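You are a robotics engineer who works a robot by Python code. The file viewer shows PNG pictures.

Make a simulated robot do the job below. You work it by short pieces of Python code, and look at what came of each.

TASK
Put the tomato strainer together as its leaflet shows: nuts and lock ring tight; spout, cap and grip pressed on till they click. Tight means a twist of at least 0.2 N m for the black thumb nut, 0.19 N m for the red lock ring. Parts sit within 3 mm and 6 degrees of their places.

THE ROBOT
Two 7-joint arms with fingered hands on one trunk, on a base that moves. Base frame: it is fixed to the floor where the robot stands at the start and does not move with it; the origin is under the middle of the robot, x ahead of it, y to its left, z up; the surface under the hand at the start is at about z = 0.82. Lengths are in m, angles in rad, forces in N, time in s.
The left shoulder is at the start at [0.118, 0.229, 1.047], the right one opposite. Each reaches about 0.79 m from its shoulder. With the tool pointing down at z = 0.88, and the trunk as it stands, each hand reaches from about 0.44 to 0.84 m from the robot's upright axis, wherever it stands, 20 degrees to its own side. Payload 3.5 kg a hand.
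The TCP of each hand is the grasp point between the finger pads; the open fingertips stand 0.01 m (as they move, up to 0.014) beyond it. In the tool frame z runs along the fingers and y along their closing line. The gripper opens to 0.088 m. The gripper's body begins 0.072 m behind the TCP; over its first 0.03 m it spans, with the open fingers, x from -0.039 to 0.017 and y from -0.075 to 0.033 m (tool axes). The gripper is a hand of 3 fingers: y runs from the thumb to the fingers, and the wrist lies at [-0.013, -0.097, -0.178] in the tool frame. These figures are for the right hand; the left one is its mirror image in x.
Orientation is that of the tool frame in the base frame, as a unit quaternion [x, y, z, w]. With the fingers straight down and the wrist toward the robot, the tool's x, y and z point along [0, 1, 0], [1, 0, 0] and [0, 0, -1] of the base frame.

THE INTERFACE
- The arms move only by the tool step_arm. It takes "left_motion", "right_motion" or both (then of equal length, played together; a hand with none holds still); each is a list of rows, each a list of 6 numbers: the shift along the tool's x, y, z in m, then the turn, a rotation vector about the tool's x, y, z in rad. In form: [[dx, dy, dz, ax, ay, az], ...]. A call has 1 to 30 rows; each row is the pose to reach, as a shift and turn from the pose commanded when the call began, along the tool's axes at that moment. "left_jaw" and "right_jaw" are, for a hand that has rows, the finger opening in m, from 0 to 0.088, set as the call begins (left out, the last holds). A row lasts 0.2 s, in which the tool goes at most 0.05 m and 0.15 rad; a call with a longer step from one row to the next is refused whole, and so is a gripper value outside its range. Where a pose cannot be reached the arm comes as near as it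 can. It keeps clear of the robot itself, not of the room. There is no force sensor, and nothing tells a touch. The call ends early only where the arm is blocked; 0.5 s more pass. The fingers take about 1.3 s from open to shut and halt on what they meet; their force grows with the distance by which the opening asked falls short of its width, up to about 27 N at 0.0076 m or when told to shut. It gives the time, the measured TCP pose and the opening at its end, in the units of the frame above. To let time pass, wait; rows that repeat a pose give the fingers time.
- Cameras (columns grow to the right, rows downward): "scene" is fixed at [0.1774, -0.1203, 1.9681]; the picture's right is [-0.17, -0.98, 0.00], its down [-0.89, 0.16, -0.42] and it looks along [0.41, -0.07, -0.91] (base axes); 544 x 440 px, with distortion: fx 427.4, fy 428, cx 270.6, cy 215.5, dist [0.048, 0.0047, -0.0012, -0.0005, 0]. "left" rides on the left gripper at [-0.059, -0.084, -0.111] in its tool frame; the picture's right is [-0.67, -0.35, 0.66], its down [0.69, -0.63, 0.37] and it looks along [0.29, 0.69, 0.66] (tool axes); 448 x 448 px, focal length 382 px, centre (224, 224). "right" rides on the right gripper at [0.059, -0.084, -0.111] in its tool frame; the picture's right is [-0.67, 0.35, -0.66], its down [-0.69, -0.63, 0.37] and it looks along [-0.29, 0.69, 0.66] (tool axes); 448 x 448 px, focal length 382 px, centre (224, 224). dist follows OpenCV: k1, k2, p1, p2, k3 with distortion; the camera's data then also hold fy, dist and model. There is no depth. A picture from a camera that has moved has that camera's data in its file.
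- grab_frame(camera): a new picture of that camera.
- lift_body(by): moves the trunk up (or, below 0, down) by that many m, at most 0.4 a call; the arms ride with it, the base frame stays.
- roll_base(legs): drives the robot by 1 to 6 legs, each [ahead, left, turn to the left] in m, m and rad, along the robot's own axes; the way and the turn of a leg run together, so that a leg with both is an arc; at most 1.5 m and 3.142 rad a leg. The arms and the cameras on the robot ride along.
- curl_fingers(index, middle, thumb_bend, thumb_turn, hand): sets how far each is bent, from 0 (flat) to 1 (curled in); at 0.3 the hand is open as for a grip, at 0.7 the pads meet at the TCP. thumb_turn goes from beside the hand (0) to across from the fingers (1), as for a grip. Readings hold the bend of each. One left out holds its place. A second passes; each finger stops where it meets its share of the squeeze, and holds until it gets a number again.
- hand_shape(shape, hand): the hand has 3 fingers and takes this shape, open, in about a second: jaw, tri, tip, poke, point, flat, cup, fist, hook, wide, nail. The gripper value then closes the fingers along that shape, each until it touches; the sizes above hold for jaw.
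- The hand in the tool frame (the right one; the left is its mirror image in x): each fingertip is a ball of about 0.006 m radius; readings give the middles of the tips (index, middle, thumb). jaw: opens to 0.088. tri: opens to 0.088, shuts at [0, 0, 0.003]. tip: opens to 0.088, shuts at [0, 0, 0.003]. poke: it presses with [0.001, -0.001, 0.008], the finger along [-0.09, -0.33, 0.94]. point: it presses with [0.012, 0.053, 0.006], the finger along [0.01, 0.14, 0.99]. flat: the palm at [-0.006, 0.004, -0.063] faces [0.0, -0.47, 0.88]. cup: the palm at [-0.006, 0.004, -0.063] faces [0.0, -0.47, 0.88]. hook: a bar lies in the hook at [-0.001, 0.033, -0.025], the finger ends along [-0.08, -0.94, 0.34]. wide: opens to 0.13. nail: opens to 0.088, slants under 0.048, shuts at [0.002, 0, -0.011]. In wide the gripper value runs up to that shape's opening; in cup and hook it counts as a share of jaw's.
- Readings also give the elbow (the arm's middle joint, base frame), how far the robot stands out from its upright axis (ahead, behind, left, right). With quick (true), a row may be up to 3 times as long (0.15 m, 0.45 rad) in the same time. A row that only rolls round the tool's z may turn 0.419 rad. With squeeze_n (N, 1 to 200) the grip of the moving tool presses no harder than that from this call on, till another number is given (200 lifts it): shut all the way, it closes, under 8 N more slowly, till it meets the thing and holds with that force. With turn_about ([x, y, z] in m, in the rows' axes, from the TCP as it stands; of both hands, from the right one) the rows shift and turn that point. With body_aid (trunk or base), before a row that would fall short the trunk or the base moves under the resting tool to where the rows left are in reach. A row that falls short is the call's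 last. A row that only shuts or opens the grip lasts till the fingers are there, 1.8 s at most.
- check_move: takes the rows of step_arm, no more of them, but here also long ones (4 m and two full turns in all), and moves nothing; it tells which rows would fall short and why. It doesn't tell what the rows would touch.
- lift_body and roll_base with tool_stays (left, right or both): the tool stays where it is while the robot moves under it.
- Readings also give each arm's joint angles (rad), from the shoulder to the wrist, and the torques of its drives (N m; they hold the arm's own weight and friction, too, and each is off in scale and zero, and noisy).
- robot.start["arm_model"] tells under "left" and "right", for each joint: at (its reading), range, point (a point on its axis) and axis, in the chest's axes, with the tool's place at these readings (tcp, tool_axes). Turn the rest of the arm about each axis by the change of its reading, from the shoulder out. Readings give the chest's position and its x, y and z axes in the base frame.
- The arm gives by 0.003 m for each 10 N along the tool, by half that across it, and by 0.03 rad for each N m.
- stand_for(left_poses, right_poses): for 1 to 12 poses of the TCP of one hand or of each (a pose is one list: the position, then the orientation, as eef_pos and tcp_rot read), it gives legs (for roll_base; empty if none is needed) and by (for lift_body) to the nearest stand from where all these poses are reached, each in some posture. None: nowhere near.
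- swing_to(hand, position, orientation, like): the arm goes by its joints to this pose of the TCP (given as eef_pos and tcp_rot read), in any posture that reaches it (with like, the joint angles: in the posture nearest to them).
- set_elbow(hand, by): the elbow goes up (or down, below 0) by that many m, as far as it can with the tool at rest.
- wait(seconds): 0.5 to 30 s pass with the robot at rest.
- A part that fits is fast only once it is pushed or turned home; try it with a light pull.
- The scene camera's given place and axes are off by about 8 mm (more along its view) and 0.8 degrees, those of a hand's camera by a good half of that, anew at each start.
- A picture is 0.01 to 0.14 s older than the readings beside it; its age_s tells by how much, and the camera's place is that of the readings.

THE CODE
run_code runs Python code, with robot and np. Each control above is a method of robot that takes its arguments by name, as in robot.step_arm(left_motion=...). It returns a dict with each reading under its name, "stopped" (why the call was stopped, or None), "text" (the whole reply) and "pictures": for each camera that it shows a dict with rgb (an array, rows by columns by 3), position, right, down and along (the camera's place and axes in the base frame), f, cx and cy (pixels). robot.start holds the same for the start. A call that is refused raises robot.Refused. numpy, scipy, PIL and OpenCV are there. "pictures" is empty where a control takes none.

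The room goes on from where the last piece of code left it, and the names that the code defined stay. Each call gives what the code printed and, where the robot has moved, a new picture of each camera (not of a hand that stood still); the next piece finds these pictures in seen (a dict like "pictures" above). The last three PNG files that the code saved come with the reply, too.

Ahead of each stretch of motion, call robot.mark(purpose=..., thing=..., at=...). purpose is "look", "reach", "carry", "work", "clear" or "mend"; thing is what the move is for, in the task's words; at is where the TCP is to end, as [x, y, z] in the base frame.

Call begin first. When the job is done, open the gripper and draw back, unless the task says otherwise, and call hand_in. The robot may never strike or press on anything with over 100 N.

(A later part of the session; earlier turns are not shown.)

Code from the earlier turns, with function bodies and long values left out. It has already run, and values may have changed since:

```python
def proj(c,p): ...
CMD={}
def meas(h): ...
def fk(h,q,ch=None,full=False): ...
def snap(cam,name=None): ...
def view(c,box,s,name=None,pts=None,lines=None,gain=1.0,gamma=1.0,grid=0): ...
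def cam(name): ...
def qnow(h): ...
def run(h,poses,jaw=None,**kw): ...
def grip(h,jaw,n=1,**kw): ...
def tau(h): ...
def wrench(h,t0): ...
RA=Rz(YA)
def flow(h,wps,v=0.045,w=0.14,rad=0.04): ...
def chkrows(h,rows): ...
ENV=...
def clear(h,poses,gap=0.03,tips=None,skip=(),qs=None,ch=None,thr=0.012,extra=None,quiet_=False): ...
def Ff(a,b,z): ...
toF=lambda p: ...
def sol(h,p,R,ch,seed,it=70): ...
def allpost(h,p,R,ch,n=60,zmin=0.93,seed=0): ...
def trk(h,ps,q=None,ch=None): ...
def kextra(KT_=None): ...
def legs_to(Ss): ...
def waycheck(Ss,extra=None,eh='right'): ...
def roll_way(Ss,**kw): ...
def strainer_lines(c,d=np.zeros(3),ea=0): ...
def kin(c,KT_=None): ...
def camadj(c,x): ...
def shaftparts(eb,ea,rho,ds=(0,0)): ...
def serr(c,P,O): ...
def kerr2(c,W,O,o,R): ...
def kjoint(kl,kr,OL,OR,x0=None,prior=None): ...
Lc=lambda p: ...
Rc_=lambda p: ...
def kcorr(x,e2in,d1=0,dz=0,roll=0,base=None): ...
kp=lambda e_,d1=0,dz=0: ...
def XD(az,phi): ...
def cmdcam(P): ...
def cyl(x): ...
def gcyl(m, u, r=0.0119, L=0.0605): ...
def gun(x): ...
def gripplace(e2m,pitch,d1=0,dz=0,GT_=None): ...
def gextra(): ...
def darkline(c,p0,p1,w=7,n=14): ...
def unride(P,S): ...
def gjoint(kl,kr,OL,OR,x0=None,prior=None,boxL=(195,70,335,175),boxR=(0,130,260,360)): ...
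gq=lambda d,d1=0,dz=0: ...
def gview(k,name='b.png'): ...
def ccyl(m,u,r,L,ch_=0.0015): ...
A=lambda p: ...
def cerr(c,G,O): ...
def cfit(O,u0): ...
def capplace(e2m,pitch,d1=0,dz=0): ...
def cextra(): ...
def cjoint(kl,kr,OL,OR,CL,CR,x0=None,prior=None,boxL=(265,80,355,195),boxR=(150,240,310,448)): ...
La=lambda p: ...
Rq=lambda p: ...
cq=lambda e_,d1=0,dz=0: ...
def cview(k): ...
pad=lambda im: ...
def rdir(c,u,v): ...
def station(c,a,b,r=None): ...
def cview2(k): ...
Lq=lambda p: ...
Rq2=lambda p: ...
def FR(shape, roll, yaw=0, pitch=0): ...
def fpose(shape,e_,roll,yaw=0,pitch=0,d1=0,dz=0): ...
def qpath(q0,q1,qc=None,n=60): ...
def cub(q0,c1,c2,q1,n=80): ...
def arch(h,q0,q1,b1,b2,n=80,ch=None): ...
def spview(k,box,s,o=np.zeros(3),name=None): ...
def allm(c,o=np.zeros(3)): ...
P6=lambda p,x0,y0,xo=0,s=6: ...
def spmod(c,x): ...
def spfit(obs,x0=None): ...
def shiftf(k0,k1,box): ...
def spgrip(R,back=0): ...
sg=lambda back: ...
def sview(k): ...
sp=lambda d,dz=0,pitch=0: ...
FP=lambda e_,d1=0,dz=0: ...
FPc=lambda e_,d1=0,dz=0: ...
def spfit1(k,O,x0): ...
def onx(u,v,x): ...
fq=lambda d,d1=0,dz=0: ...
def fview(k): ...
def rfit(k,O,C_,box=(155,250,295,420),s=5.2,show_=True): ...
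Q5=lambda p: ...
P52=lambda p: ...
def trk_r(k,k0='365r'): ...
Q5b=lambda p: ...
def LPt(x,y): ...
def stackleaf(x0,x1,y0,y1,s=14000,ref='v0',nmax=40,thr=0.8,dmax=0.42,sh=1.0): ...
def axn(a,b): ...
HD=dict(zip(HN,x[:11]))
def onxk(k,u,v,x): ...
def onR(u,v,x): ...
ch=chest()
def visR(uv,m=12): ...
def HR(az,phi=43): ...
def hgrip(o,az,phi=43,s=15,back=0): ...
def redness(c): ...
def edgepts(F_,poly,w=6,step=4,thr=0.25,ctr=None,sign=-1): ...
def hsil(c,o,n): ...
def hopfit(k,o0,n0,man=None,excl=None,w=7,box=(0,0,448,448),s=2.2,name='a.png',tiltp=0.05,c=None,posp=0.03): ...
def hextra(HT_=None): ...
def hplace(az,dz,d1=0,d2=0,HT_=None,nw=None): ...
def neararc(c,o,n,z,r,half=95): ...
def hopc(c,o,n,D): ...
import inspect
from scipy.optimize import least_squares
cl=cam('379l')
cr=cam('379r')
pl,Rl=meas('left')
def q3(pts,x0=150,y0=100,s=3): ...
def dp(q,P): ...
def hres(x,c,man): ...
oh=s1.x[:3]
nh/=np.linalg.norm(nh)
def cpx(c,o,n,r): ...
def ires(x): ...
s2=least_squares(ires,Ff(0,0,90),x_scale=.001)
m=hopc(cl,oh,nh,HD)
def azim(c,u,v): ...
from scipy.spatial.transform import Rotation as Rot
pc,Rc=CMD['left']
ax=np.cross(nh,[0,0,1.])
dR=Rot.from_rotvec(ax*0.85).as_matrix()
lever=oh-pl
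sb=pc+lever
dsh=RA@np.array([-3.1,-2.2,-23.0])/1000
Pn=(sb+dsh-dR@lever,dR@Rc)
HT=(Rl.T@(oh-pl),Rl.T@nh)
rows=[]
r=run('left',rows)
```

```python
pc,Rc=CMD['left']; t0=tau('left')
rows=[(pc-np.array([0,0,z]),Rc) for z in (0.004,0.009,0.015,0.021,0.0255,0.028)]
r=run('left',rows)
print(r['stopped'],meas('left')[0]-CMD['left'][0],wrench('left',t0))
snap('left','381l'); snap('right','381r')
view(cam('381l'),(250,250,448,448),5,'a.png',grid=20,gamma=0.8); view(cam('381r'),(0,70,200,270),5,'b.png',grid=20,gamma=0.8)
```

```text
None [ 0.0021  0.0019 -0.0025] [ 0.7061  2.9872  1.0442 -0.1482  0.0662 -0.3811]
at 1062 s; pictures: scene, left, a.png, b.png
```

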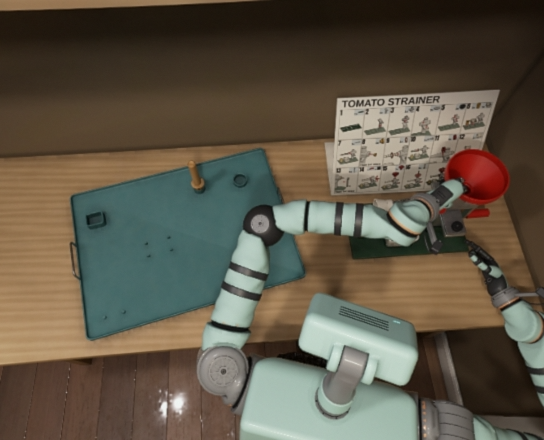

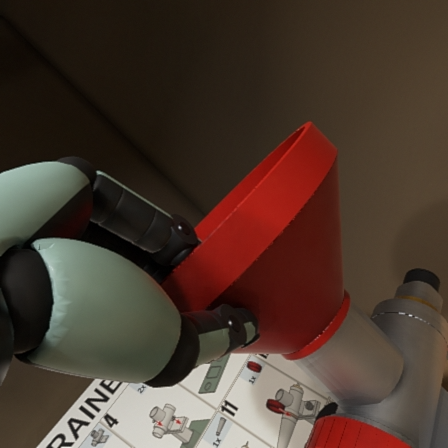

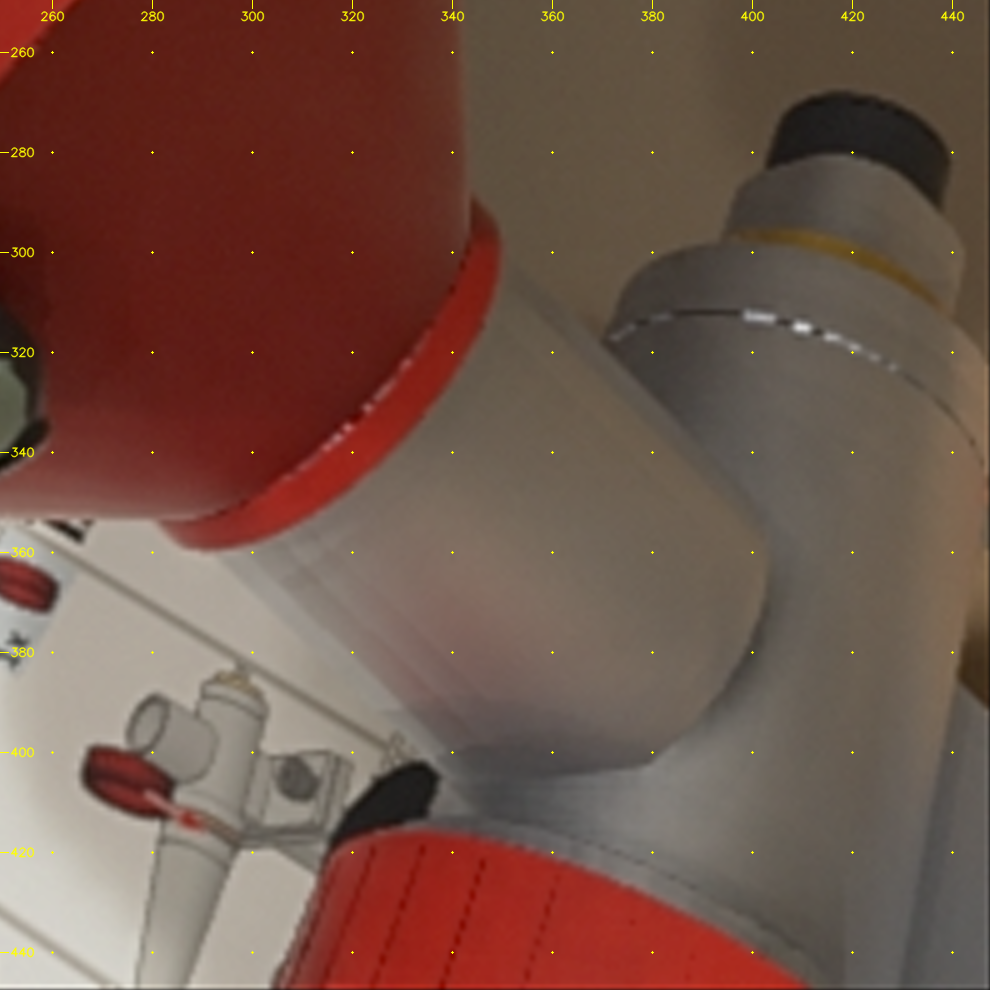

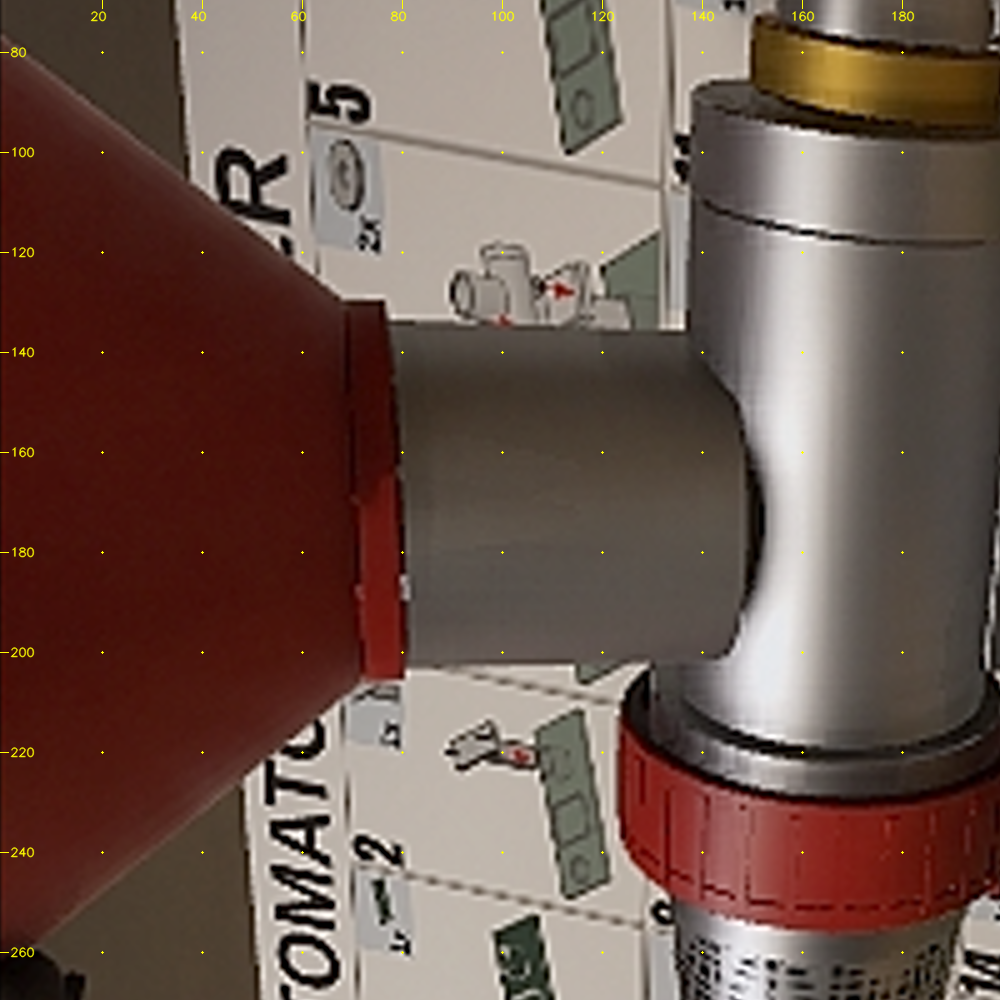

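```python
print(qnow('left'), ch)
print(r['text'])
def PG(az,beta):
    # left hand, closing line level, index side up; az = heading of fingers (deg, base), beta = pitch down
    a=np.radians(az); b=np.radians(beta)
    z=np.array([np.cos(a)*np.cos(b),np.sin(a)*np.cos(b),-np.sin(b)])
    y=np.array([-np.sin(a),np.cos(a),0]); x=np.cross(y,z)
    return np.c_[x,y,z]
print(PG(0,50))
print([ (j['range']) for j in robot.start['arm_model']['left']['joints']] if 'joints' in robot.start['arm_model']['left'] else robot.start['arm_model']['left'])
```

```text
[ 2.192  0.483 -1.229  1.471  1.012 -1.052  1.522] (array([ 0.1358, -0.2213,  1.0191]), array([[ 0.8744,  0.3914,  0.2868],
       [-0.3715,  0.9202, -0.1231],
       [-0.3121,  0.0011,  0.9501]]))
t: 1061.8
left_eef_pos: [0.5463, -0.618, 1.098]
left_tcp_rot: [0.91, 0.238, 0.069, 0.332]
left_finger_gap: 0.0002
left_shape: jaw
left_bend: [0.71, 0.7, 0.7, 1.0]
left_fingertips: [[-0.0048, 0.0045, 0.0033], [0.0087, 0.0049, 0.0028], [0.0005, -0.0054, 0.0017]]
left_joint angles: [2.192, 0.483, -1.229, 1.471, 1.012, -1.052, 1.522]
left_joint torques: [13.67, 4.72, 5.82, -1.92, -0.43, 0.1, 0.04]
left_elbow: [0.5332, -0.1669, 1.1299]
right_eef_pos: [0.4365, -0.6534, 1.0045]
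right_tcp_rot: [0.554, 0.011, 0.618, -0.557]
right_finger_gap: 0.0475
right_shape: tip
right_bend: [0.47, 0.93, 0.49, 1.0]
right_fingertips: [[-0.0001, 0.0303, 0.0026], [-0.0066, -0.0032, -0.0406], [-0.0008, -0.0319, 0.0017]]
right_joint angles: [0.03, 1.246, 0.408, 2.231, -1.424, 0.415, -1.307]
right_joint torques: [3.08, 11.26, 4.3, 1.12, 0.02, -0.58, -0.04]
right_elbow: [-0.0344, -0.7273, 0.9182]
left joints allow a turn about the tool's z of: [0.524, -1.047]
trunk travel left (down, up): [-0.109, 0.345]
robot x, y, heading: [0.0741, -0.1938, -0.395]
stands out: [0.625, 0.264, 0.294, 0.604]
chest position: [0.136, -0.2237, 1.0181]
chest axes: [[0.874, -0.3711, -0.3137], [0.3914, 0.9202, 0.0019], [0.288, -0.1244, 0.9495]]
[[-0.766  -0.      0.6428]
 [ 0.      1.      0.    ]
 [-0.6428  0.     -0.766 ]]
{'at': [2.63702, 1.13132, -1.34705, 2.13244, 2.47016, -1.97205, 2.22931], 'range': [[-1.15192, 2.96706], [-0.40143, 2.56563], [-2.56563, 2.56563], [0.03491, 2.51327], [-2.86234, 2.86234], [-2.86234, 2.86234], [-3.00197, 3.00197]], 'point': [[0.036, 0.1738, 0.0002], [0.0455, 0.2302, 0.0359], [0.0747, 0.2783, 0.1066], [0.1471, 0.366, 0.2864], [0.1534, 0.2746, 0.3149], [0.145, 0.0804, 0.3181], [0.1899, 0.0803, 0.2864]], 'axis': [[0.0009, -0.9556, -0.2948], [-0.8771, -0.1423, 0.4587], [-0.323, -0.532, -0.7827], [0.9341, -0.0465, -0.3539], [0.0435, 0.9989, -0.0165], [-0.8024, 0.5311, -0.272], [-0.8171, 0.0024, 0.5764]], 'slides': [False, False, False, False, False, False, False], 'tcp': array([0.2962, 0.0662, 0.1788]), 'tool_axes': [[0.002, 1.0, -0.0013], [0.9521, -0.0015, 0.3057], [0.3057, -0.0019, -0.9521]], 'A': array([[ 0.0009, -0.9556, -0.2948],
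       [-0.8771, -0.1423,  0.4587],
       [-0.323 , -0.532 , -0.7827],
       [ 0.9341, -0.0465, -0.3539],
       [ 0.0435,  0.9989, -0.0165],
       [-0.8024,  0.5311, -0.272 ],
       [-0.8171,  0.0024,  0.5764]]), 'P': array([[0.036 , 0.1738, 0.0002],
       [0.0455, 0.2302, 0.0359],
       [0.0747, 0.2783, 0.1066],
       [0.1471, 0.366 , 0.2864],
       [0.1534, 0.2746, 0.3149],
       [0.145 , 0.0804, 0.3181],
       [0.1899, 0.0803, 0.2864]]), 'R': array([[ 0.002 ,  0.9521,  0.3057],
       [ 1.    , -0.0015, -0.0019],
       [-0.0013,  0.3057, -0.9521]]), 'K': [array([[ 0.    ,  0.2948, -0.9556],
       [-0.2948,  0.    , -0.0009],
       [ 0.9556,  0.0009,  0.    ]]), array([[ 0.    , -0.4587, -0.1423],
       [ 0.4587,  0.    ,  0.8771],
       [ 0.1423, -0.8771,  0.    ]]), array([[ 0.    ,  0.7827, -0.532 ],
       [-0.7827,  0.    ,  0.323 ],
       [ 0.532 , -0.323 ,  0.    ]]), array([[ 0.    ,  0.3539, -0.0465],
       [-0.3539,  0.    , -0.9341],
       [ 0.0465,  0.9341,  0.    ]]), array([[ 0.    ,  0.0165,  0.9989],
       [-0.0165,  0.    , -0.0435],
       [-0.9989,  0.0435,  0.    ]]), array([[ 0.    ,  0.272 ,  0.5311],
       [-0.272 ,  0.    ,  0.8024],
       [-0.5311, -0.8024,  0.    ]]), array([[ 0.    , -0.5764,  0.0024],
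       [ 0.5764,  0.    ,  0.8171],
       [-0.0024, -0.8171,  0.    ]])], 'K2': [array([[-1.    , -0.0009, -0.0003],
       [-0.0009, -0.0869,  0.2817],
       [-0.0003,  0.2817, -0.9131]]), array([[-0.2307,  0.1248, -0.4023],
       [ 0.1248, -0.9797, -0.0653],
       [-0.4023, -0.0653, -0.7896]]), array([[-0.8957,  0.1718,  0.2528],
       [ 0.1718, -0.717 ,  0.4164],
       [ 0.2528,  0.4164, -0.3874]]), array([[-0.1274, -0.0434, -0.3306],
       [-0.0434, -0.9978,  0.0165],
       [-0.3306,  0.0165, -0.8747]]), array([[-0.9981,  0.0435, -0.0007],
       [ 0.0435, -0.0022, -0.0165],
       [-0.0007, -0.0165, -0.9997]]), array([[-0.3561, -0.4262,  0.2183],
       [-0.4262, -0.7179, -0.1445],
       [ 0.2183, -0.1445, -0.926 ]]), array([[-0.3323, -0.002 , -0.471 ],
       [-0.002 , -1.    ,  0.0014],
       [-0.471 ,  0.0014, -0.6677]])], 'rg': array([[-1.1519,  2.9671],
       [-0.4014,  2.5656],
       [-2.5656,  2.5656],
       [ 0.0349,  2.5133],
       [-2.8623,  2.8623],
       [-2.8623,  2.8623],
       [-3.002 ,  3.002 ]])}
at 1062 s; pictures: none, as the robot has not moved
```

```python
ch=(np.array([0.136,-0.2237,1.0181]),np.array([[0.874,-0.3711,-0.3137],[0.3914,0.9202,0.0019],[0.288,-0.1244,0.9495]]).T)
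q0=qnow('left')
print(sol('left',*CMD['left'],ch,q0))
sh=ch[0]+ch[1]@np.array([0.0455,0.2302,0.0359]); print('shoulder',sh,toF(sh))
for beta in (30,40,50,60):
    for az in (-110,-95,-80,-65,-50,-35):
        R=PG(az,beta); out=[]
        for P in (Ff(-35,75,290),Ff(0,0,215),Ff(0,0,169)):
            wr=P+R@np.array([0.013,-0.097,-0.178])
            out.append(round(np.linalg.norm(wr-sh),3))
        print(beta,az,out)
```

```text
(array([ 2.1   ,  0.4513, -1.1061,  1.482 ,  0.9837, -1.1315,  1.4598]), np.float64(1.8996851458131082e-05))
shoulder [ 0.2762 -0.0332  1.0384] [-363.6933  599.2466   81.3511]
30 -110 [np.float64(0.525), np.float64(0.562), np.float64(0.546)]
30 -95 [np.float64(0.518), np.float64(0.555), np.float64(0.539)]
30 -80 [np.float64(0.525), np.float64(0.564), np.float64(0.549)]
30 -65 [np.float64(0.547), np.float64(0.588), np.float64(0.573)]
30 -50 [np.float64(0.58), np.float64(0.624), np.float64(0.61)]
30 -35 [np.float64(0.62), np.float64(0.666), np.float64(0.653)]
40 -110 [np.float64(0.548), np.float64(0.582), np.float64(0.565)]
40 -95 [np.float64(0.544), np.float64(0.579), np.float64(0.561)]
40 -80 [np.float64(0.553), np.float64(0.589), np.float64(0.572)]
40 -65 [np.float64(0.575), np.float64(0.613), np.float64(0.596)]
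40 -50 [np.float64(0.606), np.float64(0.646), np.float64(0.631)]
40 -35 [np.float64(0.643), np.float64(0.686), np.float64(0.671)]
50 -110 [np.float64(0.572), np.float64(0.604), np.float64(0.586)]
50 -95 [np.float64(0.572), np.float64(0.605), np.float64(0.586)]
50 -80 [np.float64(0.583), np.float64(0.617), np.float64(0.599)]
50 -65 [np.float64(0.605), np.float64(0.641), np.float64(0.623)]
50 -50 [np.float64(0.633), np.float64(0.672), np.float64(0.655)]
50 -35 [np.float64(0.667), np.float64(0.708), np.float64(0.693)]
60 -110 [np.float64(0.597), np.float64(0.628), np.float64(0.609)]
60 -95 [np.float64(0.601), np.float64(0.633), np.float64(0.614)]
60 -80 [np.float64(0.614), np.float64(0.647), np.float64(0.629)]
60 -65 [np.float64(0.635), np.float64(0.67), np.float64(0.652)]
60 -50 [np.float64(0.662), np.float64(0.7), np.float64(0.682)]
60 -35 [np.float64(0.692), np.float64(0.732), np.float64(0.716)]
at 1062 s; pictures: none, as the robot has not moved
```

```python
for q4 in (1.47,1.0,0.8,0.6,0.4,0.2,0.04):
    q=q0.copy(); q[3]=q4; p,R=fk('left',q,ch)[:2]; print(q4,round(np.linalg.norm(p+R@np.array([0.013,-0.097,-0.178])-sh),3))
def quat(R): return Rot.from_matrix(R).as_quat()
for beta,az in ((40,-90),(45,-90),(50,-90),(60,-90),(50,-70)):
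    R=PG(az,beta)
    ps=[list(map(float,np.r_[P,quat(R)])) for P in (Ff(-35,75,290),Ff(0,0,215),Ff(0,0,169))]
    ps.append(list(map(float,np.r_[[0.8185,-0.0165,0.94],quat(PG(-30,beta))])))
    s=robot.stand_for(left_poses=ps); print(beta,az,s['text'][:300] if isinstance(s,dict) else s)
```

```text
1.47 0.479
1.0 0.548
0.8 0.568
0.6 0.583
0.4 0.592
0.2 0.595
0.04 0.593
40 -90 legs: [[0.075, -0.075, 0.0]]
by: 0.1
45 -90 legs: [[0.075, -0.15, 0.0]]
by: 0.0
50 -90 legs: [[0.075, -0.15, 0.0]]
by: 0.0
60 -90 legs: [[0.075, -0.15, 0.0]]
by: 0.1
50 -70 legs: [[0.075, -0.15, 0.0]]
by: 0.1
at 1062 s; pictures: scene
```

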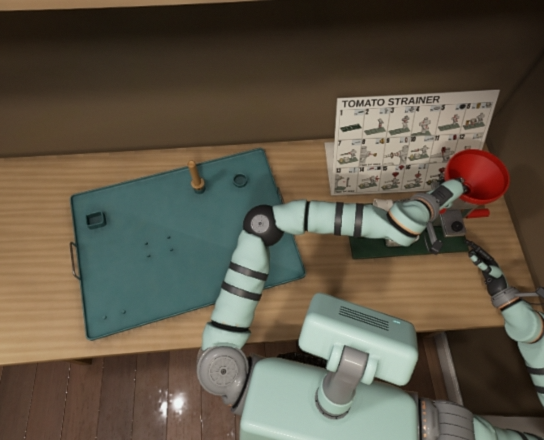

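```python
PU=np.array([0.8185,-0.0165,0.94])
for nm,P,azs in (('pick',PU,(-70,-50,-30,-10)),('place',Ff(0,0,215),(-105,-90))):
    for az in azs:
        print(nm,az)
        A=allpost('left',P,PG(az,40),ch,n=40,zmin=0.95)
        for a in A[:6]:
            q=a[0] if isinstance(a,tuple) and np.ndim(a[0])==1 else a
            print('   ',a if not isinstance(a,tuple) else [np.round(x,2) for x in a])
```

```text
pick -70
    [array([ 0.26,  1.6 ,  0.18,  1.75,  1.51, -0.78,  1.65]), array([0.43, 0.24, 1.01])]
    [array([ 0.32,  1.47,  0.23,  1.75, -2.14,  0.93, -2.  ]), array([0.43, 0.23, 0.98])]
    [array([ 1.35,  1.94, -1.22,  1.8 , -1.81,  0.38, -1.64]), array([0.43, 0.22, 1.11])]
    [array([2.13, 0.3 , 2.01, 1.8 , 1.82, 1.87, 1.88]), array([ 0.55, -0.17,  1.09])]
    [array([ 2.2 ,  0.34,  2.07,  1.8 , -0.23, -1.79, -0.17]), array([ 0.54, -0.16,  1.11])]
    [array([-0.75,  1.93,  0.88,  1.68,  1.56, -0.38,  1.65]), array([0.43, 0.22, 1.1 ])]
pick -50
    [array([ 0.45,  1.39,  0.16,  1.93,  1.14, -1.34,  2.3 ]), array([0.45, 0.22, 0.96])]
    [array([2.17, 0.09, 2.01, 1.98, 2.06, 1.46, 2.26]), array([ 0.51, -0.22,  1.09])]
    [array([ 2.09,  0.06,  1.92,  1.98, -0.18, -1.54,  0.08]), array([ 0.51, -0.22,  1.06])]
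    [array([ 1.4 ,  1.91, -1.21,  1.98,  1.02, -0.86,  2.63]), array([0.44, 0.22, 1.1 ])]
    [array([-0.85,  1.96,  1.03,  1.85,  1.02, -0.82,  2.63]), array([0.43, 0.21, 1.11])]
    [array([ 0.4 ,  1.75, -0.07,  1.92, -2.58,  1.01, -1.17]), array([0.44, 0.23, 1.06])]
pick -30
    [array([ 1.89, -0.18,  1.67,  2.03, -0.39, -1.25,  0.52]), array([ 0.48, -0.26,  0.99])]
    [array([-0.25,  2.34,  0.26,  1.91, -2.57,  1.05, -0.42]), array([0.45, 0.13, 1.19])]
    [array([-1.1 ,  2.09,  1.32,  1.87, -2.79,  1.36, -0.8 ]), array([0.46, 0.18, 1.11])]
    [array([ 1.91, -0.18,  1.68,  2.03,  2.06,  1.24,  2.96]), array([ 0.48, -0.26,  0.99])]
    [array([ 0.81,  1.58, -0.36,  1.99,  1.14, -1.67,  2.97]), array([0.48, 0.2 , 1.02])]
    [array([ 2.63,  0.3 ,  2.54,  2.  , -0.24, -0.56, -0.84]), array([ 0.47, -0.18,  1.22])]
pick -10
    [array([ 1.67,  1.57, -1.34,  1.94,  1.4 , -2.02, -2.72]), array([0.51, 0.16, 1.08])]
    [array([-0.82,  2.33,  1.  ,  1.78,  1.44, -1.7 , -2.74]), array([0.49, 0.12, 1.14])]
    [array([ 1.16,  1.43, -0.66,  1.92,  1.37, -2.27, -2.79]), array([0.52, 0.16, 1.01])]
    [array([ 2.12, -0.25,  1.91,  1.94, -1.05, -0.69,  0.83]), array([ 0.45, -0.29,  1.04])]
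    [array([ 1.08,  1.37, -0.55,  1.92,  2.77,  2.32, -1.39]), array([0.52, 0.16, 0.99])]
    [array([-0.91,  2.31,  1.12,  1.77, -2.8 ,  1.75, -0.69]), array([0.49, 0.13, 1.13])]
place -105
    [array([ 2.4 ,  0.19, -1.15,  0.63, -2.07,  1.17, -1.91]), array([ 0.45, -0.24,  1.16])]
    [array([ 2.32,  0.13, -0.84,  0.63,  1.46, -1.29,  1.87]), array([ 0.46, -0.25,  1.14])]
    [array([ 2.45,  0.21, -1.31,  0.64,  1.85, -1.1 ,  1.86]), array([ 0.45, -0.24,  1.17])]
    [array([ 2.24,  0.02, -0.41,  0.62,  1.11, -1.44,  1.82]), array([ 0.45, -0.27,  1.12])]
    [array([ 2.22, -0.15,  0.12,  0.62,  0.66, -1.53,  1.69]), array([ 0.43, -0.29,  1.1 ])]
    [array([ 2.23, -0.21,  0.33,  0.62,  2.71,  1.54, -2.42]), array([ 0.42, -0.29,  1.1 ])]
place -90
    [array([ 2.44,  0.1 , -1.11,  0.59,  1.51, -1.36,  2.23]), array([ 0.43, -0.26,  1.16])]
    [array([ 2.44,  0.1 , -1.12,  0.59, -2.39,  1.36, -1.68]), array([ 0.43, -0.26,  1.17])]
    [array([ 2.27, -0.14, -0.12,  0.58,  0.65, -1.6 ,  2.06]), array([ 0.42, -0.29,  1.12])]
    [array([ 2.74,  0.08, -2.13,  0.6 , -1.17,  0.96, -1.59]), array([ 0.39, -0.26,  1.21])]
    [array([ 2.28, -0.26,  0.3 ,  0.58,  2.45,  1.6 , -2.16]), array([ 0.4 , -0.3 ,  1.11])]
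    [array([ 2.3 , -0.3 ,  0.43,  0.58,  0.14, -1.59,  1.89]), array([ 0.39, -0.31,  1.11])]
at 1062 s; pictures: none, as the robot has not moved
```

```python
print(type(ENV)); 
for k in (list(ENV.items())[-8:] if isinstance(ENV,dict) else ENV[-8:]): print(k)
print(len(hextra()), hextra()[:2])
```

```text
0.9932, -0.    ],
       [-0.    ,  0.    ,  1.    ]]), (0.14, 0.9, 0.015)))
('crank', ('c', array([ 0.5656, -0.7316,  0.982 ]), array([ 0.5656, -0.7316,  0.887 ]), 0.008, 0.008))
('crankhub', ('c', array([ 0.5661, -0.7271,  0.99  ]), array([ 0.5643, -0.7431,  0.99  ]), 0.0135, 0.0135))
('crankpin', ('c', array([ 0.5653, -0.7341,  0.895 ]), array([ 0.5617, -0.7669,  0.895 ]), 0.004, 0.004))
('gripon', ('c', array([ 0.5651, -0.7361,  0.895 ]), array([ 0.5585, -0.7967,  0.895 ]), 0.0125, 0.0125))
('capon', ('c', array([ 0.5642, -0.744 ,  0.99  ]), array([ 0.5625, -0.76  ,  0.99  ]), 0.011, 0.011))
('hopholder', ('c', array([ 0.8235, -0.1432,  0.8265]), array([ 0.8235, -0.1432,  0.8425]), 0.0225, 0.0225))
2 (array([[ 0.0132, -0.0013,  0.0914],
       [ 0.0129, -0.004 ,  0.0893],
       [ 0.0117, -0.0065,  0.0873],
       [ 0.0097, -0.0087,  0.0856],
       [ 0.0071, -0.0104,  0.0843],
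       [ 0.0041, -0.0116,  0.0835],
       [ 0.0007, -0.0121,  0.0832],
       [-0.0027, -0.0119,  0.0835],
       [-0.0058, -0.0111,  0.0843],
       [-0.0086, -0.0096,  0.0856],
       [-0.0108, -0.0077,  0.0873],
       [-0.0122, -0.0053,  0.0893],
       [-0.0128, -0.0027,  0.0914],
       [-0.0125, -0.0001,  0.0935],
       [-0.0113,  0.0024,  0.0955],
       [-0.0094,  0.0046,  0.0972],
       [-0.0068,  0.0063,  0.0985],
       [-0.0037,  0.0075,  0.0994],
       [-0.0003,  0.008 ,  0.0996],
       [ 0.003 ,  0.0078,  0.0994],
       [ 0.0062,  0.007 ,  0.0985],
       [ 0.009 ,  0.0056,  0.0972],
       [ 0.0112,  0.0036,  0.0955],
       [ 0.0126,  0.0012,  0.0935],
       [ 0.0128,  0.0056,  0.0829],
       [ 0.0125,  0.003 ,  0.0808],
       [ 0.0113,  0.0005,  0.0788],
       [ 0.0094, -0.0017,  0.0771],
       [ 0.0068, -0.0034,  0.0758],
       [ 0.0037, -0.0046,  0.0749],
       [ 0.0004, -0.0051,  0.0747],
       [-0.003 , -0.005 ,  0.0749],
       [-0.0062, -0.0041,  0.0758],
       [-0.009 , -0.0027,  0.0771],
       [-0.0112, -0.0007,  0.0788],
       [-0.0126,  0.0017,  0.0808],
       [-0.0132,  0.0042,  0.0829],
       [-0.0129,  0.0069,  0.085 ],
       [-0.0117,  0.0093,  0.087 ],
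       [-0.0097,  0.0115,  0.0887],
       [-0.0071,  0.0133,  0.09  ],
       [-0.0041,  0.0144,  0.0909],
       [-0.0007,  0.015 ,  0.0911],
       [ 0.0027,  0.0148,  0.0909],
       [ 0.0058,  0.014 ,  0.09  ],
       [ 0.0086,  0.0125,  0.0887],
       [ 0.0108,  0.0105,  0.087 ],
       [ 0.0122,  0.0082,  0.085 ],
       [ 0.0203,  0.0143,  0.0728],
       [ 0.0199,  0.01  ,  0.0694],
       [ 0.018 ,  0.006 ,  0.0662],
       [ 0.0148,  0.0025,  0.0634],
       [ 0.0106, -0.0003,  0.0613],
       [ 0.0056, -0.0022,  0.06  ],
       [ 0.0002, -0.0031,  0.0595],
       [-0.0052, -0.0028,  0.06  ],
       [-0.0104, -0.0015,  0.0613],
       [-0.0148,  0.0009,  0.0634],
       [-0.0184,  0.0041,  0.0662],
       [-0.0207,  0.0079,  0.0694],
       [-0.0216,  0.012 ,  0.0728],
       [-0.0211,  0.0163,  0.0763],
       [-0.0192,  0.0203,  0.0795],
       [-0.0161,  0.0238,  0.0822],
       [-0.0119,  0.0266,  0.0844],
       [-0.0069,  0.0285,  0.0857],
       [-0.0015,  0.0294,  0.0861],
       [ 0.004 ,  0.0291,  0.0857],
       [ 0.0091,  0.0278,  0.0844],
       [ 0.0136,  0.0254,  0.0822],
       [ 0.0171,  0.0222,  0.0795],
       [ 0.0194,  0.0184,  0.0763],
       [ 0.0307,  0.0262,  0.0589],
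       [ 0.03  ,  0.0198,  0.0537],
       [ 0.0271,  0.0136,  0.0488],
       [ 0.0223,  0.0083,  0.0446],
       [ 0.0159,  0.004 ,  0.0414],
       [ 0.0083,  0.0011,  0.0393],
       [ 0.0001, -0.0002,  0.0386],
       [-0.0082,  0.0002,  0.0393],
       [-0.0161,  0.0023,  0.0414],
       [-0.0229,  0.0058,  0.0446],
       [-0.0282,  0.0107,  0.0488],
       [-0.0318,  0.0165,  0.0537],
       [-0.0332,  0.0228,  0.0589],
       [-0.0324,  0.0293,  0.0642],
       [-0.0296,  0.0354,  0.069 ],
       [-0.0248,  0.0408,  0.0732],
       [-0.0183,  0.0451,  0.0765],
       [-0.0108,  0.048 ,  0.0785],
       [-0.0025,  0.0493,  0.0792],
       [ 0.0058,  0.0489,  0.0785],
       [ 0.0136,  0.0468,  0.0765],
       [ 0.0204,  0.0432,  0.0732],
       [ 0.0258,  0.0384,  0.069 ],
       [ 0.0293,  0.0326,  0.0642],
       [ 0.045 ,  0.0397,  0.0434],
       [ 0.0439,  0.0302,  0.0357],
       [ 0.0397,  0.0212,  0.0285],
       [ 0.0327,  0.0133,  0.0224],
       [ 0.0232,  0.007 ,  0.0177],
       [ 0.0121,  0.0028,  0.0147],
       [ 0.    ,  0.0009,  0.0137],
       [-0.0122,  0.0015,  0.0147],
       [-0.0237,  0.0045,  0.0177],
       [-0.0337,  0.0097,  0.0224],
       [-0.0416,  0.0169,  0.0285],
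       [-0.0467,  0.0254,  0.0357],
       [-0.0488,  0.0347,  0.0434],
       [-0.0477,  0.0442,  0.0511],
       [-0.0435,  0.0532,  0.0583],
       [-0.0365,  0.0611,  0.0645],
       [-0.027 ,  0.0674,  0.0692],
       [-0.0159,  0.0716,  0.0722],
       [-0.0038,  0.0735,  0.0732],
       [ 0.0084,  0.0729,  0.0722],
       [ 0.0199,  0.0699,  0.0692],
       [ 0.0299,  0.0646,  0.0645],
       [ 0.0378,  0.0575,  0.0583],
       [ 0.0429,  0.049 ,  0.0511],
       [ 0.0613,  0.0545,  0.0264],
       [ 0.0598,  0.0416,  0.0159],
       [ 0.054 ,  0.0293,  0.0061],
       [ 0.0444,  0.0185, -0.0023],
       [ 0.0316,  0.01  , -0.0087],
       [ 0.0164,  0.0042, -0.0127],
       [-0.    ,  0.0017, -0.0141],
       [-0.0166,  0.0025, -0.0127],
       [-0.0323,  0.0066, -0.0087],
       [-0.046 ,  0.0137, -0.0023],
       [-0.0567,  0.0234,  0.0061],
       [-0.0637,  0.035 ,  0.0159],
       [-0.0666,  0.0477,  0.0264],
       [-0.0651,  0.0606,  0.0369],
       [-0.0593,  0.0729,  0.0467],
       [-0.0497,  0.0837,  0.0551],
       [-0.0369,  0.0922,  0.0615],
       [-0.0217,  0.098 ,  0.0656],
       [-0.0053,  0.1005,  0.067 ],
       [ 0.0113,  0.0997,  0.0656],
       [ 0.027 ,  0.0956,  0.0615],
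       [ 0.0407,  0.0885,  0.0551],
       [ 0.0514,  0.0788,  0.0467],
       [ 0.0584,  0.0672,  0.0369],
       [ 0.0609,  0.0615,  0.0179],
       [ 0.0594,  0.0486,  0.0074],
       [ 0.0536,  0.0363, -0.0024],
       [ 0.044 ,  0.0255, -0.0108],
       [ 0.0312,  0.0169, -0.0172],
       [ 0.0161,  0.0112, -0.0213],
       [-0.0004,  0.0086, -0.0226],
       [-0.017 ,  0.0094, -0.0213],
       [-0.0327,  0.0135, -0.0172],
       [-0.0463,  0.0207, -0.0108],
       [-0.057 ,  0.0304, -0.0024],
       [-0.0641,  0.042 ,  0.0074],
       [-0.0669,  0.0547,  0.0179],
       [-0.0654,  0.0676,  0.0284],
       [-0.0597,  0.0798,  0.0382],
       [-0.0501,  0.0906,  0.0466],
       [-0.0373,  0.0992,  0.053 ],
       [-0.0221,  0.1049,  0.0571],
       [-0.0057,  0.1075,  0.0584],
       [ 0.011 ,  0.1067,  0.0571],
       [ 0.0267,  0.1026,  0.053 ],
       [ 0.0403,  0.0954,  0.0466],
       [ 0.051 ,  0.0857,  0.0382],
       [ 0.058 ,  0.0741,  0.0284]]), array([0.004, 0.004, 0.004, 0.004, 0.004, 0.004, 0.004, 0.004, 0.004, 0.004, 0.004, 0.004, 0.004, 0.004, 0.004, 0.004, 0.004, 0.004, 0.004, 0.004, 0.004,
       0.004, 0.004, 0.004, 0.004, 0.004, 0.004, 0.004, 0.004, 0.004, 0.004, 0.004, 0.004, 0.004, 0.004, 0.004, 0.004, 0.004, 0.004, 0.004, 0.004, 0.004,
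       0.004, 0.004, 0.004, 0.004, 0.004, 0.004, 0.004, 0.004, 0.004, 0.004, 0.004, 0.004, 0.004, 0.004, 0.004, 0.004, 0.004, 0.004, 0.004, 0.004, 0.004,
       0.004, 0.004, 0.004, 0.004, 0.004, 0.004, 0.004, 0.004, 0.004, 0.005, 0.005, 0.005, 0.005, 0.005, 0.005, 0.005, 0.005, 0.005, 0.005, 0.005, 0.005,
       0.005, 0.005, 0.005, 0.005, 0.005, 0.005, 0.005, 0.005, 0.005, 0.005, 0.005, 0.005, 0.005, 0.005, 0.005, 0.005, 0.005, 0.005, 0.005, 0.005, 0.005,
       0.005, 0.005, 0.005, 0.005, 0.005, 0.005, 0.005, 0.005, 0.005, 0.005, 0.005, 0.005, 0.005, 0.005, 0.005, 0.004, 0.004, 0.004, 0.004, 0.004, 0.004,
       0.004, 0.004, 0.004, 0.004, 0.004, 0.004, 0.004, 0.004, 0.004, 0.004, 0.004, 0.004, 0.004, 0.004, 0.004, 0.004, 0.004, 0.004, 0.004, 0.004, 0.004,
       0.004, 0.004, 0.004, 0.004, 0.004, 0.004, 0.004, 0.004, 0.004, 0.004, 0.004, 0.004, 0.004, 0.004, 0.004, 0.004, 0.004, 0.004, 0.004, 0.004, 0.004]))
at 1062 s; pictures: none, as the robot has not moved
```

```python
print(ENV['pusher'],ENV['pushcollar'])
ENV['hopon']=('c',Ff(0,0,94),Ff(0,0,150),0.024,0.067)
ENV['hopband']=('c',Ff(0,0,150),Ff(0,0,166),0.068,0.068)
pc,Rc=CMD['left']
RP=PG(-58,40)
PUg=np.array([0.8185,-0.0165,0.940])
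GP=(PUg+0.005*RP[:,2],RP)
PRE=(GP[0]-0.055*RP[:,2],RP)
ret=(pc-0.06*Rc[:,2],Rc)
from scipy.spatial.transform import Slerp
def slp(R0,R1,f): return Slerp([0,1],Rot.from_matrix([R0,R1]))(f).as_matrix()
print('turn',np.degrees(Rot.from_matrix(Rc.T@RP).as_rotvec()))
m1=(Ff(-20,300,190),slp(Rc,RP,0.45))
m2=(PRE[0]-0.05*RP[:,2]+np.array([-0.01,-0.03,0.01]),slp(Rc,RP,0.95))
rows=flow('left',[ret,m1,m2,PRE],v=0.042,w=0.13,rad=0.05)
print(len(rows))
Q=trk('left',rows,qnow('left'),ch)
Q=Q[0] if isinstance(Q,tuple) else Q
for (p,R),q in zip(rows,Q):
    q=q[0] if isinstance(q,tuple) else q
    print(np.round(toF(p)),np.round(q,2),np.round(fk('left',q,ch,True)[2][3],2))
clear('left',rows,gap=0.05,ch=ch,thr=0.03)
print(chkrows('left',rows))
```

```text
('c', array([ 0.8185, -0.0165,  0.82  ]), array([ 0.8185, -0.0165,  0.975 ]), 0.0095, 0.0095) ('c', array([ 0.8185, -0.0165,  0.82  ]), array([ 0.8185, -0.0165,  0.872 ]), 0.019, 0.019)
turn [-10.9343  -5.3697 -90.7019]
20
trk n 20 maxerr 0.0 min margin 0.15 max dq 0.19 end [ 1.32  2.09 -1.14  1.95  1.27 -0.56  2.18]
[-41.  57. 161.] [ 2.19  0.52 -1.18  1.53  1.05 -1.11  1.52] [ 0.54 -0.16  1.13]
[-50.  87. 185.] [ 2.2   0.6  -1.12  1.64  1.12 -1.22  1.58] [ 0.54 -0.14  1.14]
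[-47. 127. 190.] [ 2.16  0.69 -1.07  1.78  1.15 -1.36  1.75] [ 0.55 -0.11  1.14]
[-41. 167. 190.] [ 2.12  0.78 -1.03  1.9   1.19 -1.49  1.91] [ 0.56 -0.08  1.14]
[-35. 206. 190.] [ 2.09  0.87 -0.99  2.01  1.25 -1.6   2.06] [ 0.57 -0.05  1.13]
[-29. 245. 190.] [ 2.07  0.97 -0.96  2.1   1.32 -1.69  2.21] [ 0.57 -0.02  1.13]
[-21. 284. 188.] [ 2.04  1.08 -0.92  2.18  1.39 -1.75  2.33] [0.56 0.01 1.13]
[-11. 323. 181.] [ 1.99  1.19 -0.89  2.24  1.43 -1.76  2.4 ] [0.56 0.05 1.12]
[  1. 361. 170.] [ 1.91  1.32 -0.85  2.3   1.44 -1.71  2.42] [0.55 0.08 1.12]
[ 14. 397. 158.] [ 1.82  1.45 -0.8   2.34  1.43 -1.63  2.41] [0.53 0.12 1.11]
[ 26. 434. 146.] [ 1.71  1.58 -0.75  2.36  1.42 -1.52  2.39] [0.51 0.16 1.1 ]
[ 39. 471. 134.] [ 1.59  1.73 -0.7   2.36  1.39 -1.37  2.36] [0.48 0.19 1.1 ]
[ 52. 508. 122.] [ 1.48  1.88 -0.69  2.35  1.35 -1.18  2.33] [0.44 0.21 1.12]
[ 64. 545. 110.] [ 1.4   2.01 -0.73  2.32  1.32 -1.    2.3 ] [0.41 0.22 1.13]
[ 77. 581.  98.] [ 1.37  2.11 -0.82  2.28  1.3  -0.84  2.26] [0.38 0.23 1.14]
[ 90. 618.  86.] [ 1.36  2.17 -0.91  2.22  1.3  -0.72  2.21] [0.37 0.23 1.15]
[102. 655.  73.] [ 1.35  2.21 -1.    2.15  1.33 -0.63  2.14] [0.36 0.23 1.15]
[117. 690.  58.] [ 1.34  2.21 -1.07  2.06  1.38 -0.56  2.06] [0.36 0.23 1.15]
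[139. 705.  30.] [ 1.32  2.13 -1.12  1.98  1.32 -0.55  2.12] [0.38 0.23 1.14]
[150. 705.  15.] [ 1.32  2.09 -1.14  1.95  1.27 -0.56  2.18] [0.39 0.23 1.13]
clear: [(5.8, 'hopband', 0, 'middletip'), (21.7, 'hopon', 0, 'thumbtip'), (29.4, 'pusher', 19, 'indextip')]
left 20 rows: every row is in reach
True
at 1062 s; pictures: scene
```

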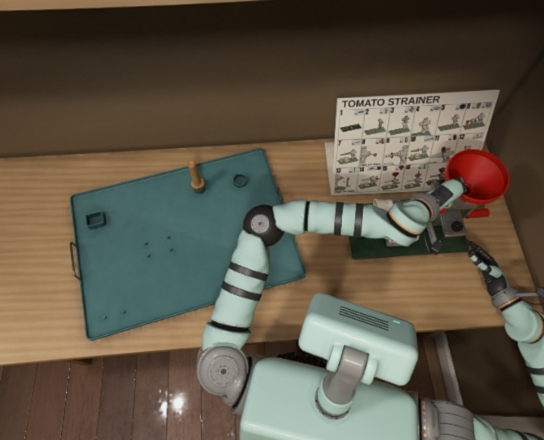

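```python
robot.mark(purpose='clear',thing='hopper',at=[float(x) for x in ret[0]])
r=grip('left',0.05)
print(r['left_finger_gap'])
robot.mark(purpose='reach',thing='wooden pusher',at=[float(x) for x in GP[0]])
r=run('left',rows)
print(r['stopped'],'out of reach' in r['text'],meas('left')[0]-CMD['left'][0],qnow('left'),r['left_elbow'],r['chest position'] if 'chest position' in r else '')
snap('left','382l'); snap('right','382r'); snap('scene','382s')
view(cam('382l'),(0,0,448,448),2.2,'a.png',grid=20,gamma=0.8); view(cam('382r'),(0,70,200,270),5,'b.png',grid=20,gamma=0.8)
```

```text
left t 1063.6 pos [ 0.5469 -0.6195  1.0985] err [ 2.7166  0.3916 -2.0316] rot err [ 0.1611  0.0522 -0.0099] gap 0.0473 
   q [2.19, 0.482, -1.229, 1.471, 1.009, -1.052, 1.524] tau [14.16, 5.25, 6.07, -1.85, -0.38, 0.06, 0.01]
tips [[-0.0052, 0.0305, 0.003], [0.0087, 0.0294, 0.0041], [0.0001, -0.0306, 0.0027]] bend [0.48, 0.48, 0.48, 1.0]
0.0473
None False [ 0.0027  0.0017 -0.0019] [ 1.62   2.063 -1.412  1.943  1.279 -0.609  2.143] [0.3936, 0.238, 1.118] [0.1344, -0.2201, 1.0203]
at 1068 s; pictures: scene, left, a.png, b.png
```

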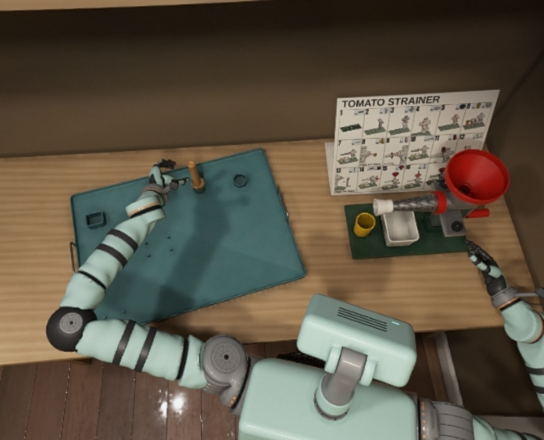

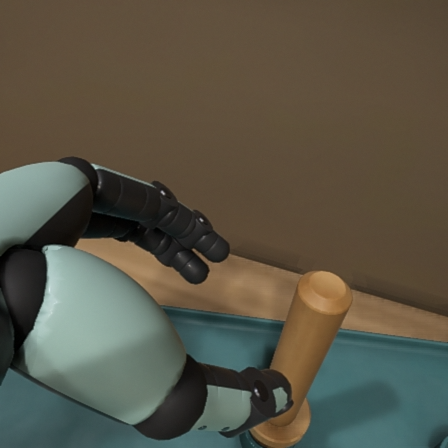

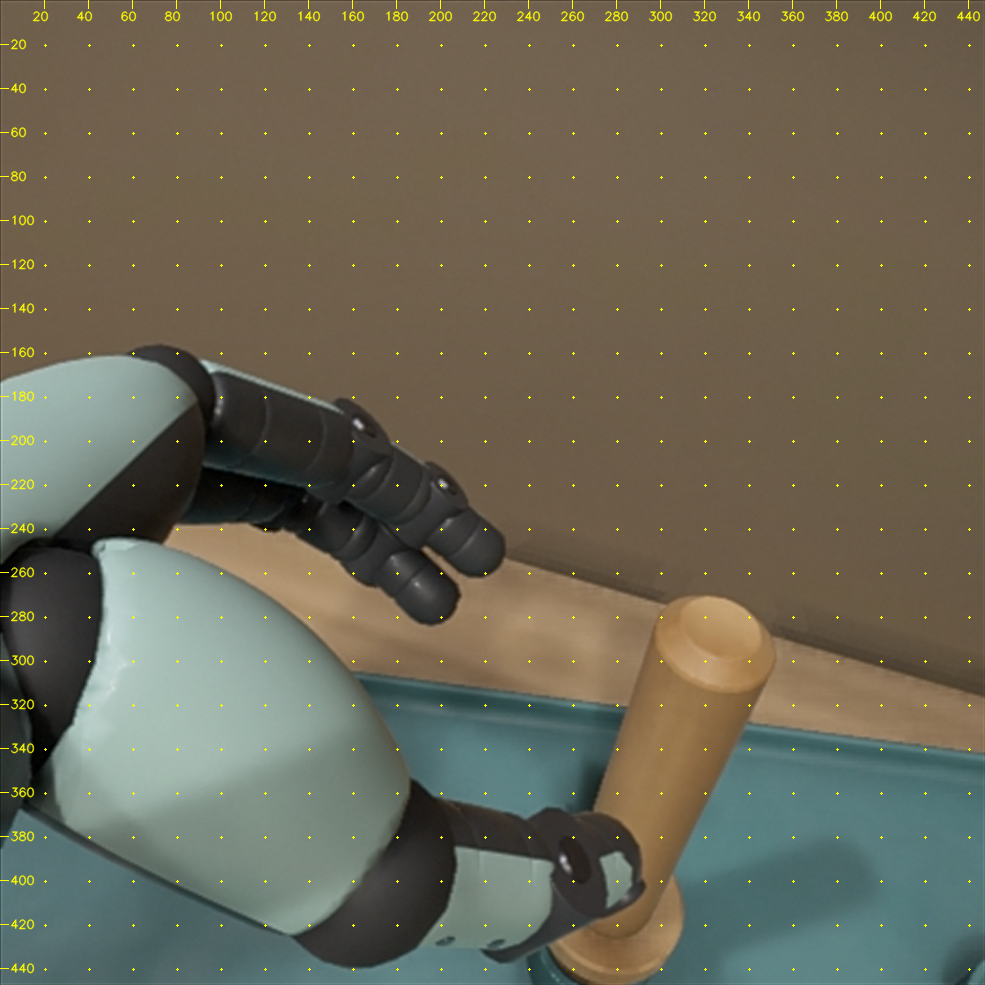

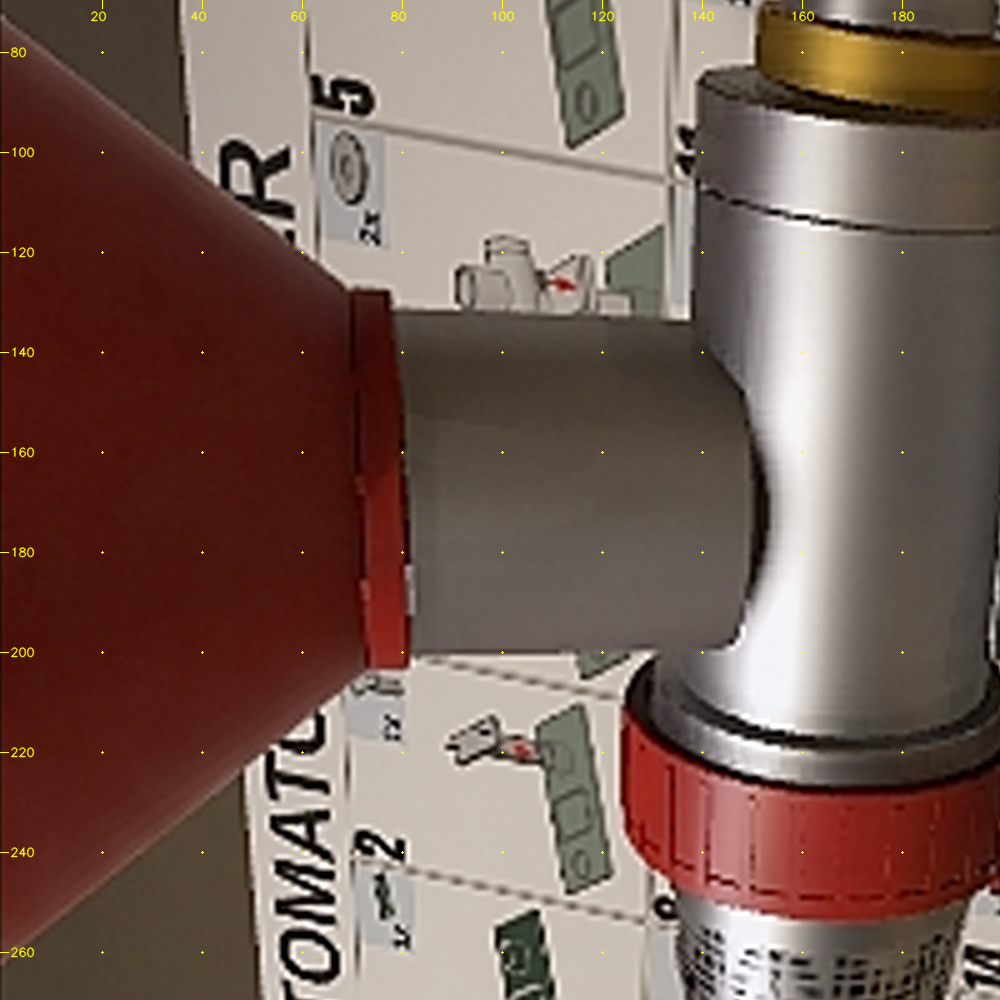

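```python
c=cam('382l'); Z=np.array([0,0,1.])
b=np.array([0.8185,-0.0165,0])
L=[cpx(c,b+[0,0,0.975],Z,0.0065),cpx(c,b+[0,0,0.971],Z,0.0095),cpx(c,b+[0,0,0.872],Z,0.019),cpx(c,b+[0,0,0.872],Z,0.0095)]
view(c,(230,255,380,448),5,'a.png',grid=10,gamma=0.9)
view(c,(230,255,380,448),5,'b.png',gamma=0.9,lines=L)
for k in ('303r','304r','287l','288l'):
    try:
        cc=cam(k); print(k,np.round(cc['position'],3),proj(cc,b+[0,0,0.975]),proj(cc,b+[0,0,0.83]))
    except Exception as e: print(k,e)
```

```text
303r [0.769 0.295 1.027] [406.1467 115.8454] [260.8633 201.9455]
304r [0.676 0.236 1.049] [294.0899 240.9032] [140.1693 245.7082]
287l [0.731 0.031 0.97 ] [  10.3628 -291.4709] [520.8907   9.077 ]
288l [0.731 0.033 0.906] [-1066.509   -975.8812] [390.6858 -81.5097]
at 1068 s; pictures: a.png, b.png
```

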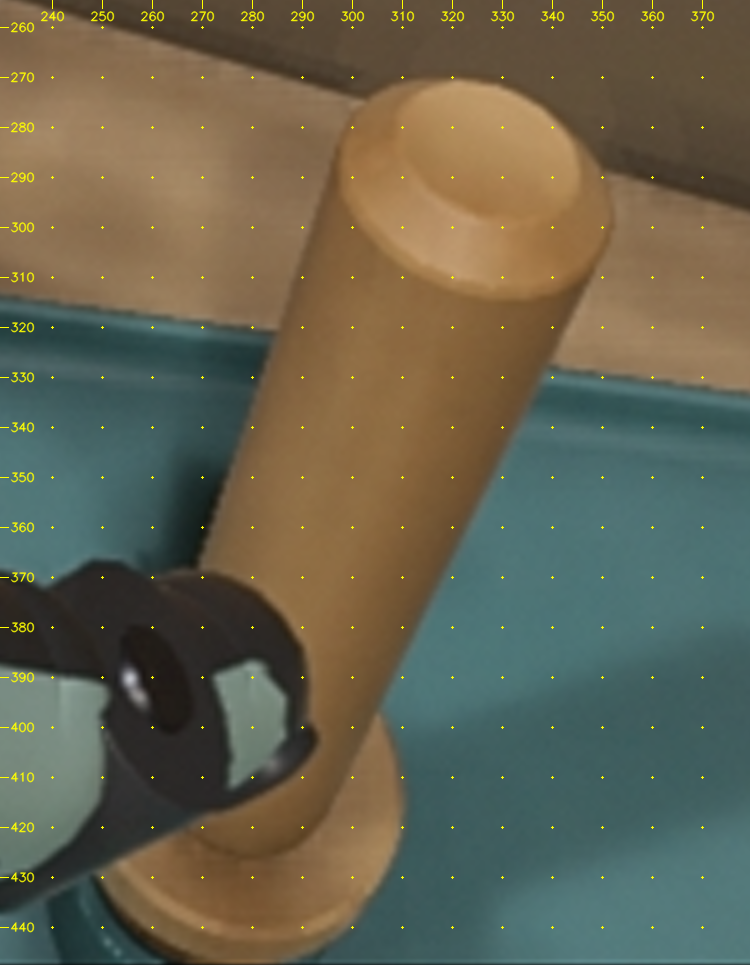

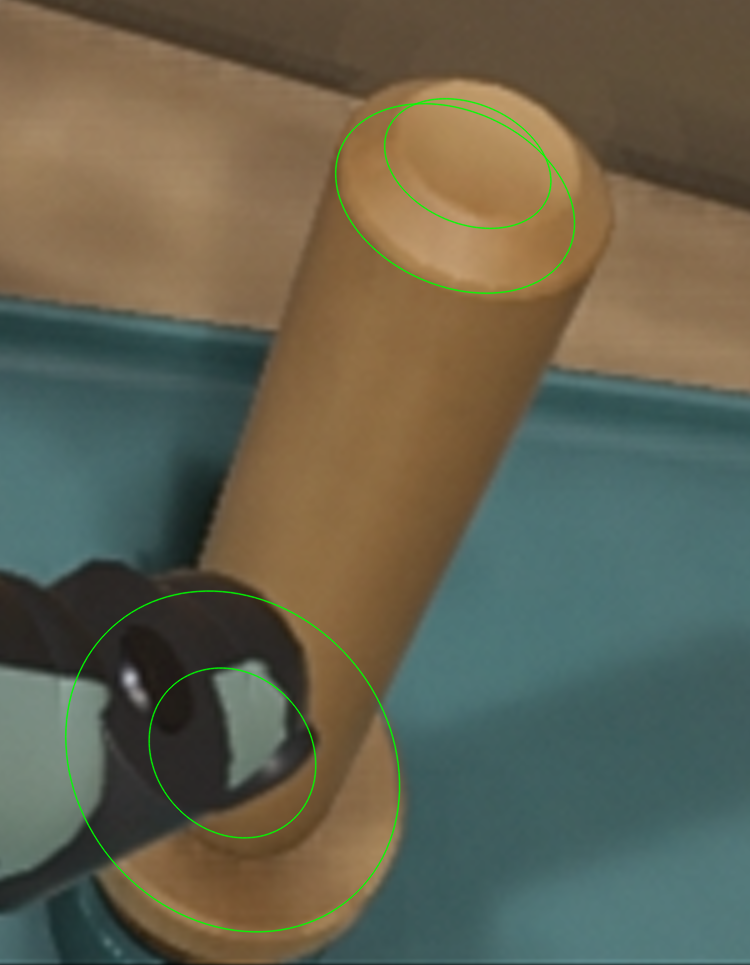

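```python
view(cam('303r'),(240,85,440,235),5,'a.png',grid=10,gamma=0.8)
view(cam('304r'),(115,195,315,295),5,'b.png',grid=10,gamma=0.8)
view(cam('382s'),(170,150,230,200),14,'c.png',grid=10,gamma=0.8)
```

```text
at 1068 s; pictures: a.png, b.png, c.png
```

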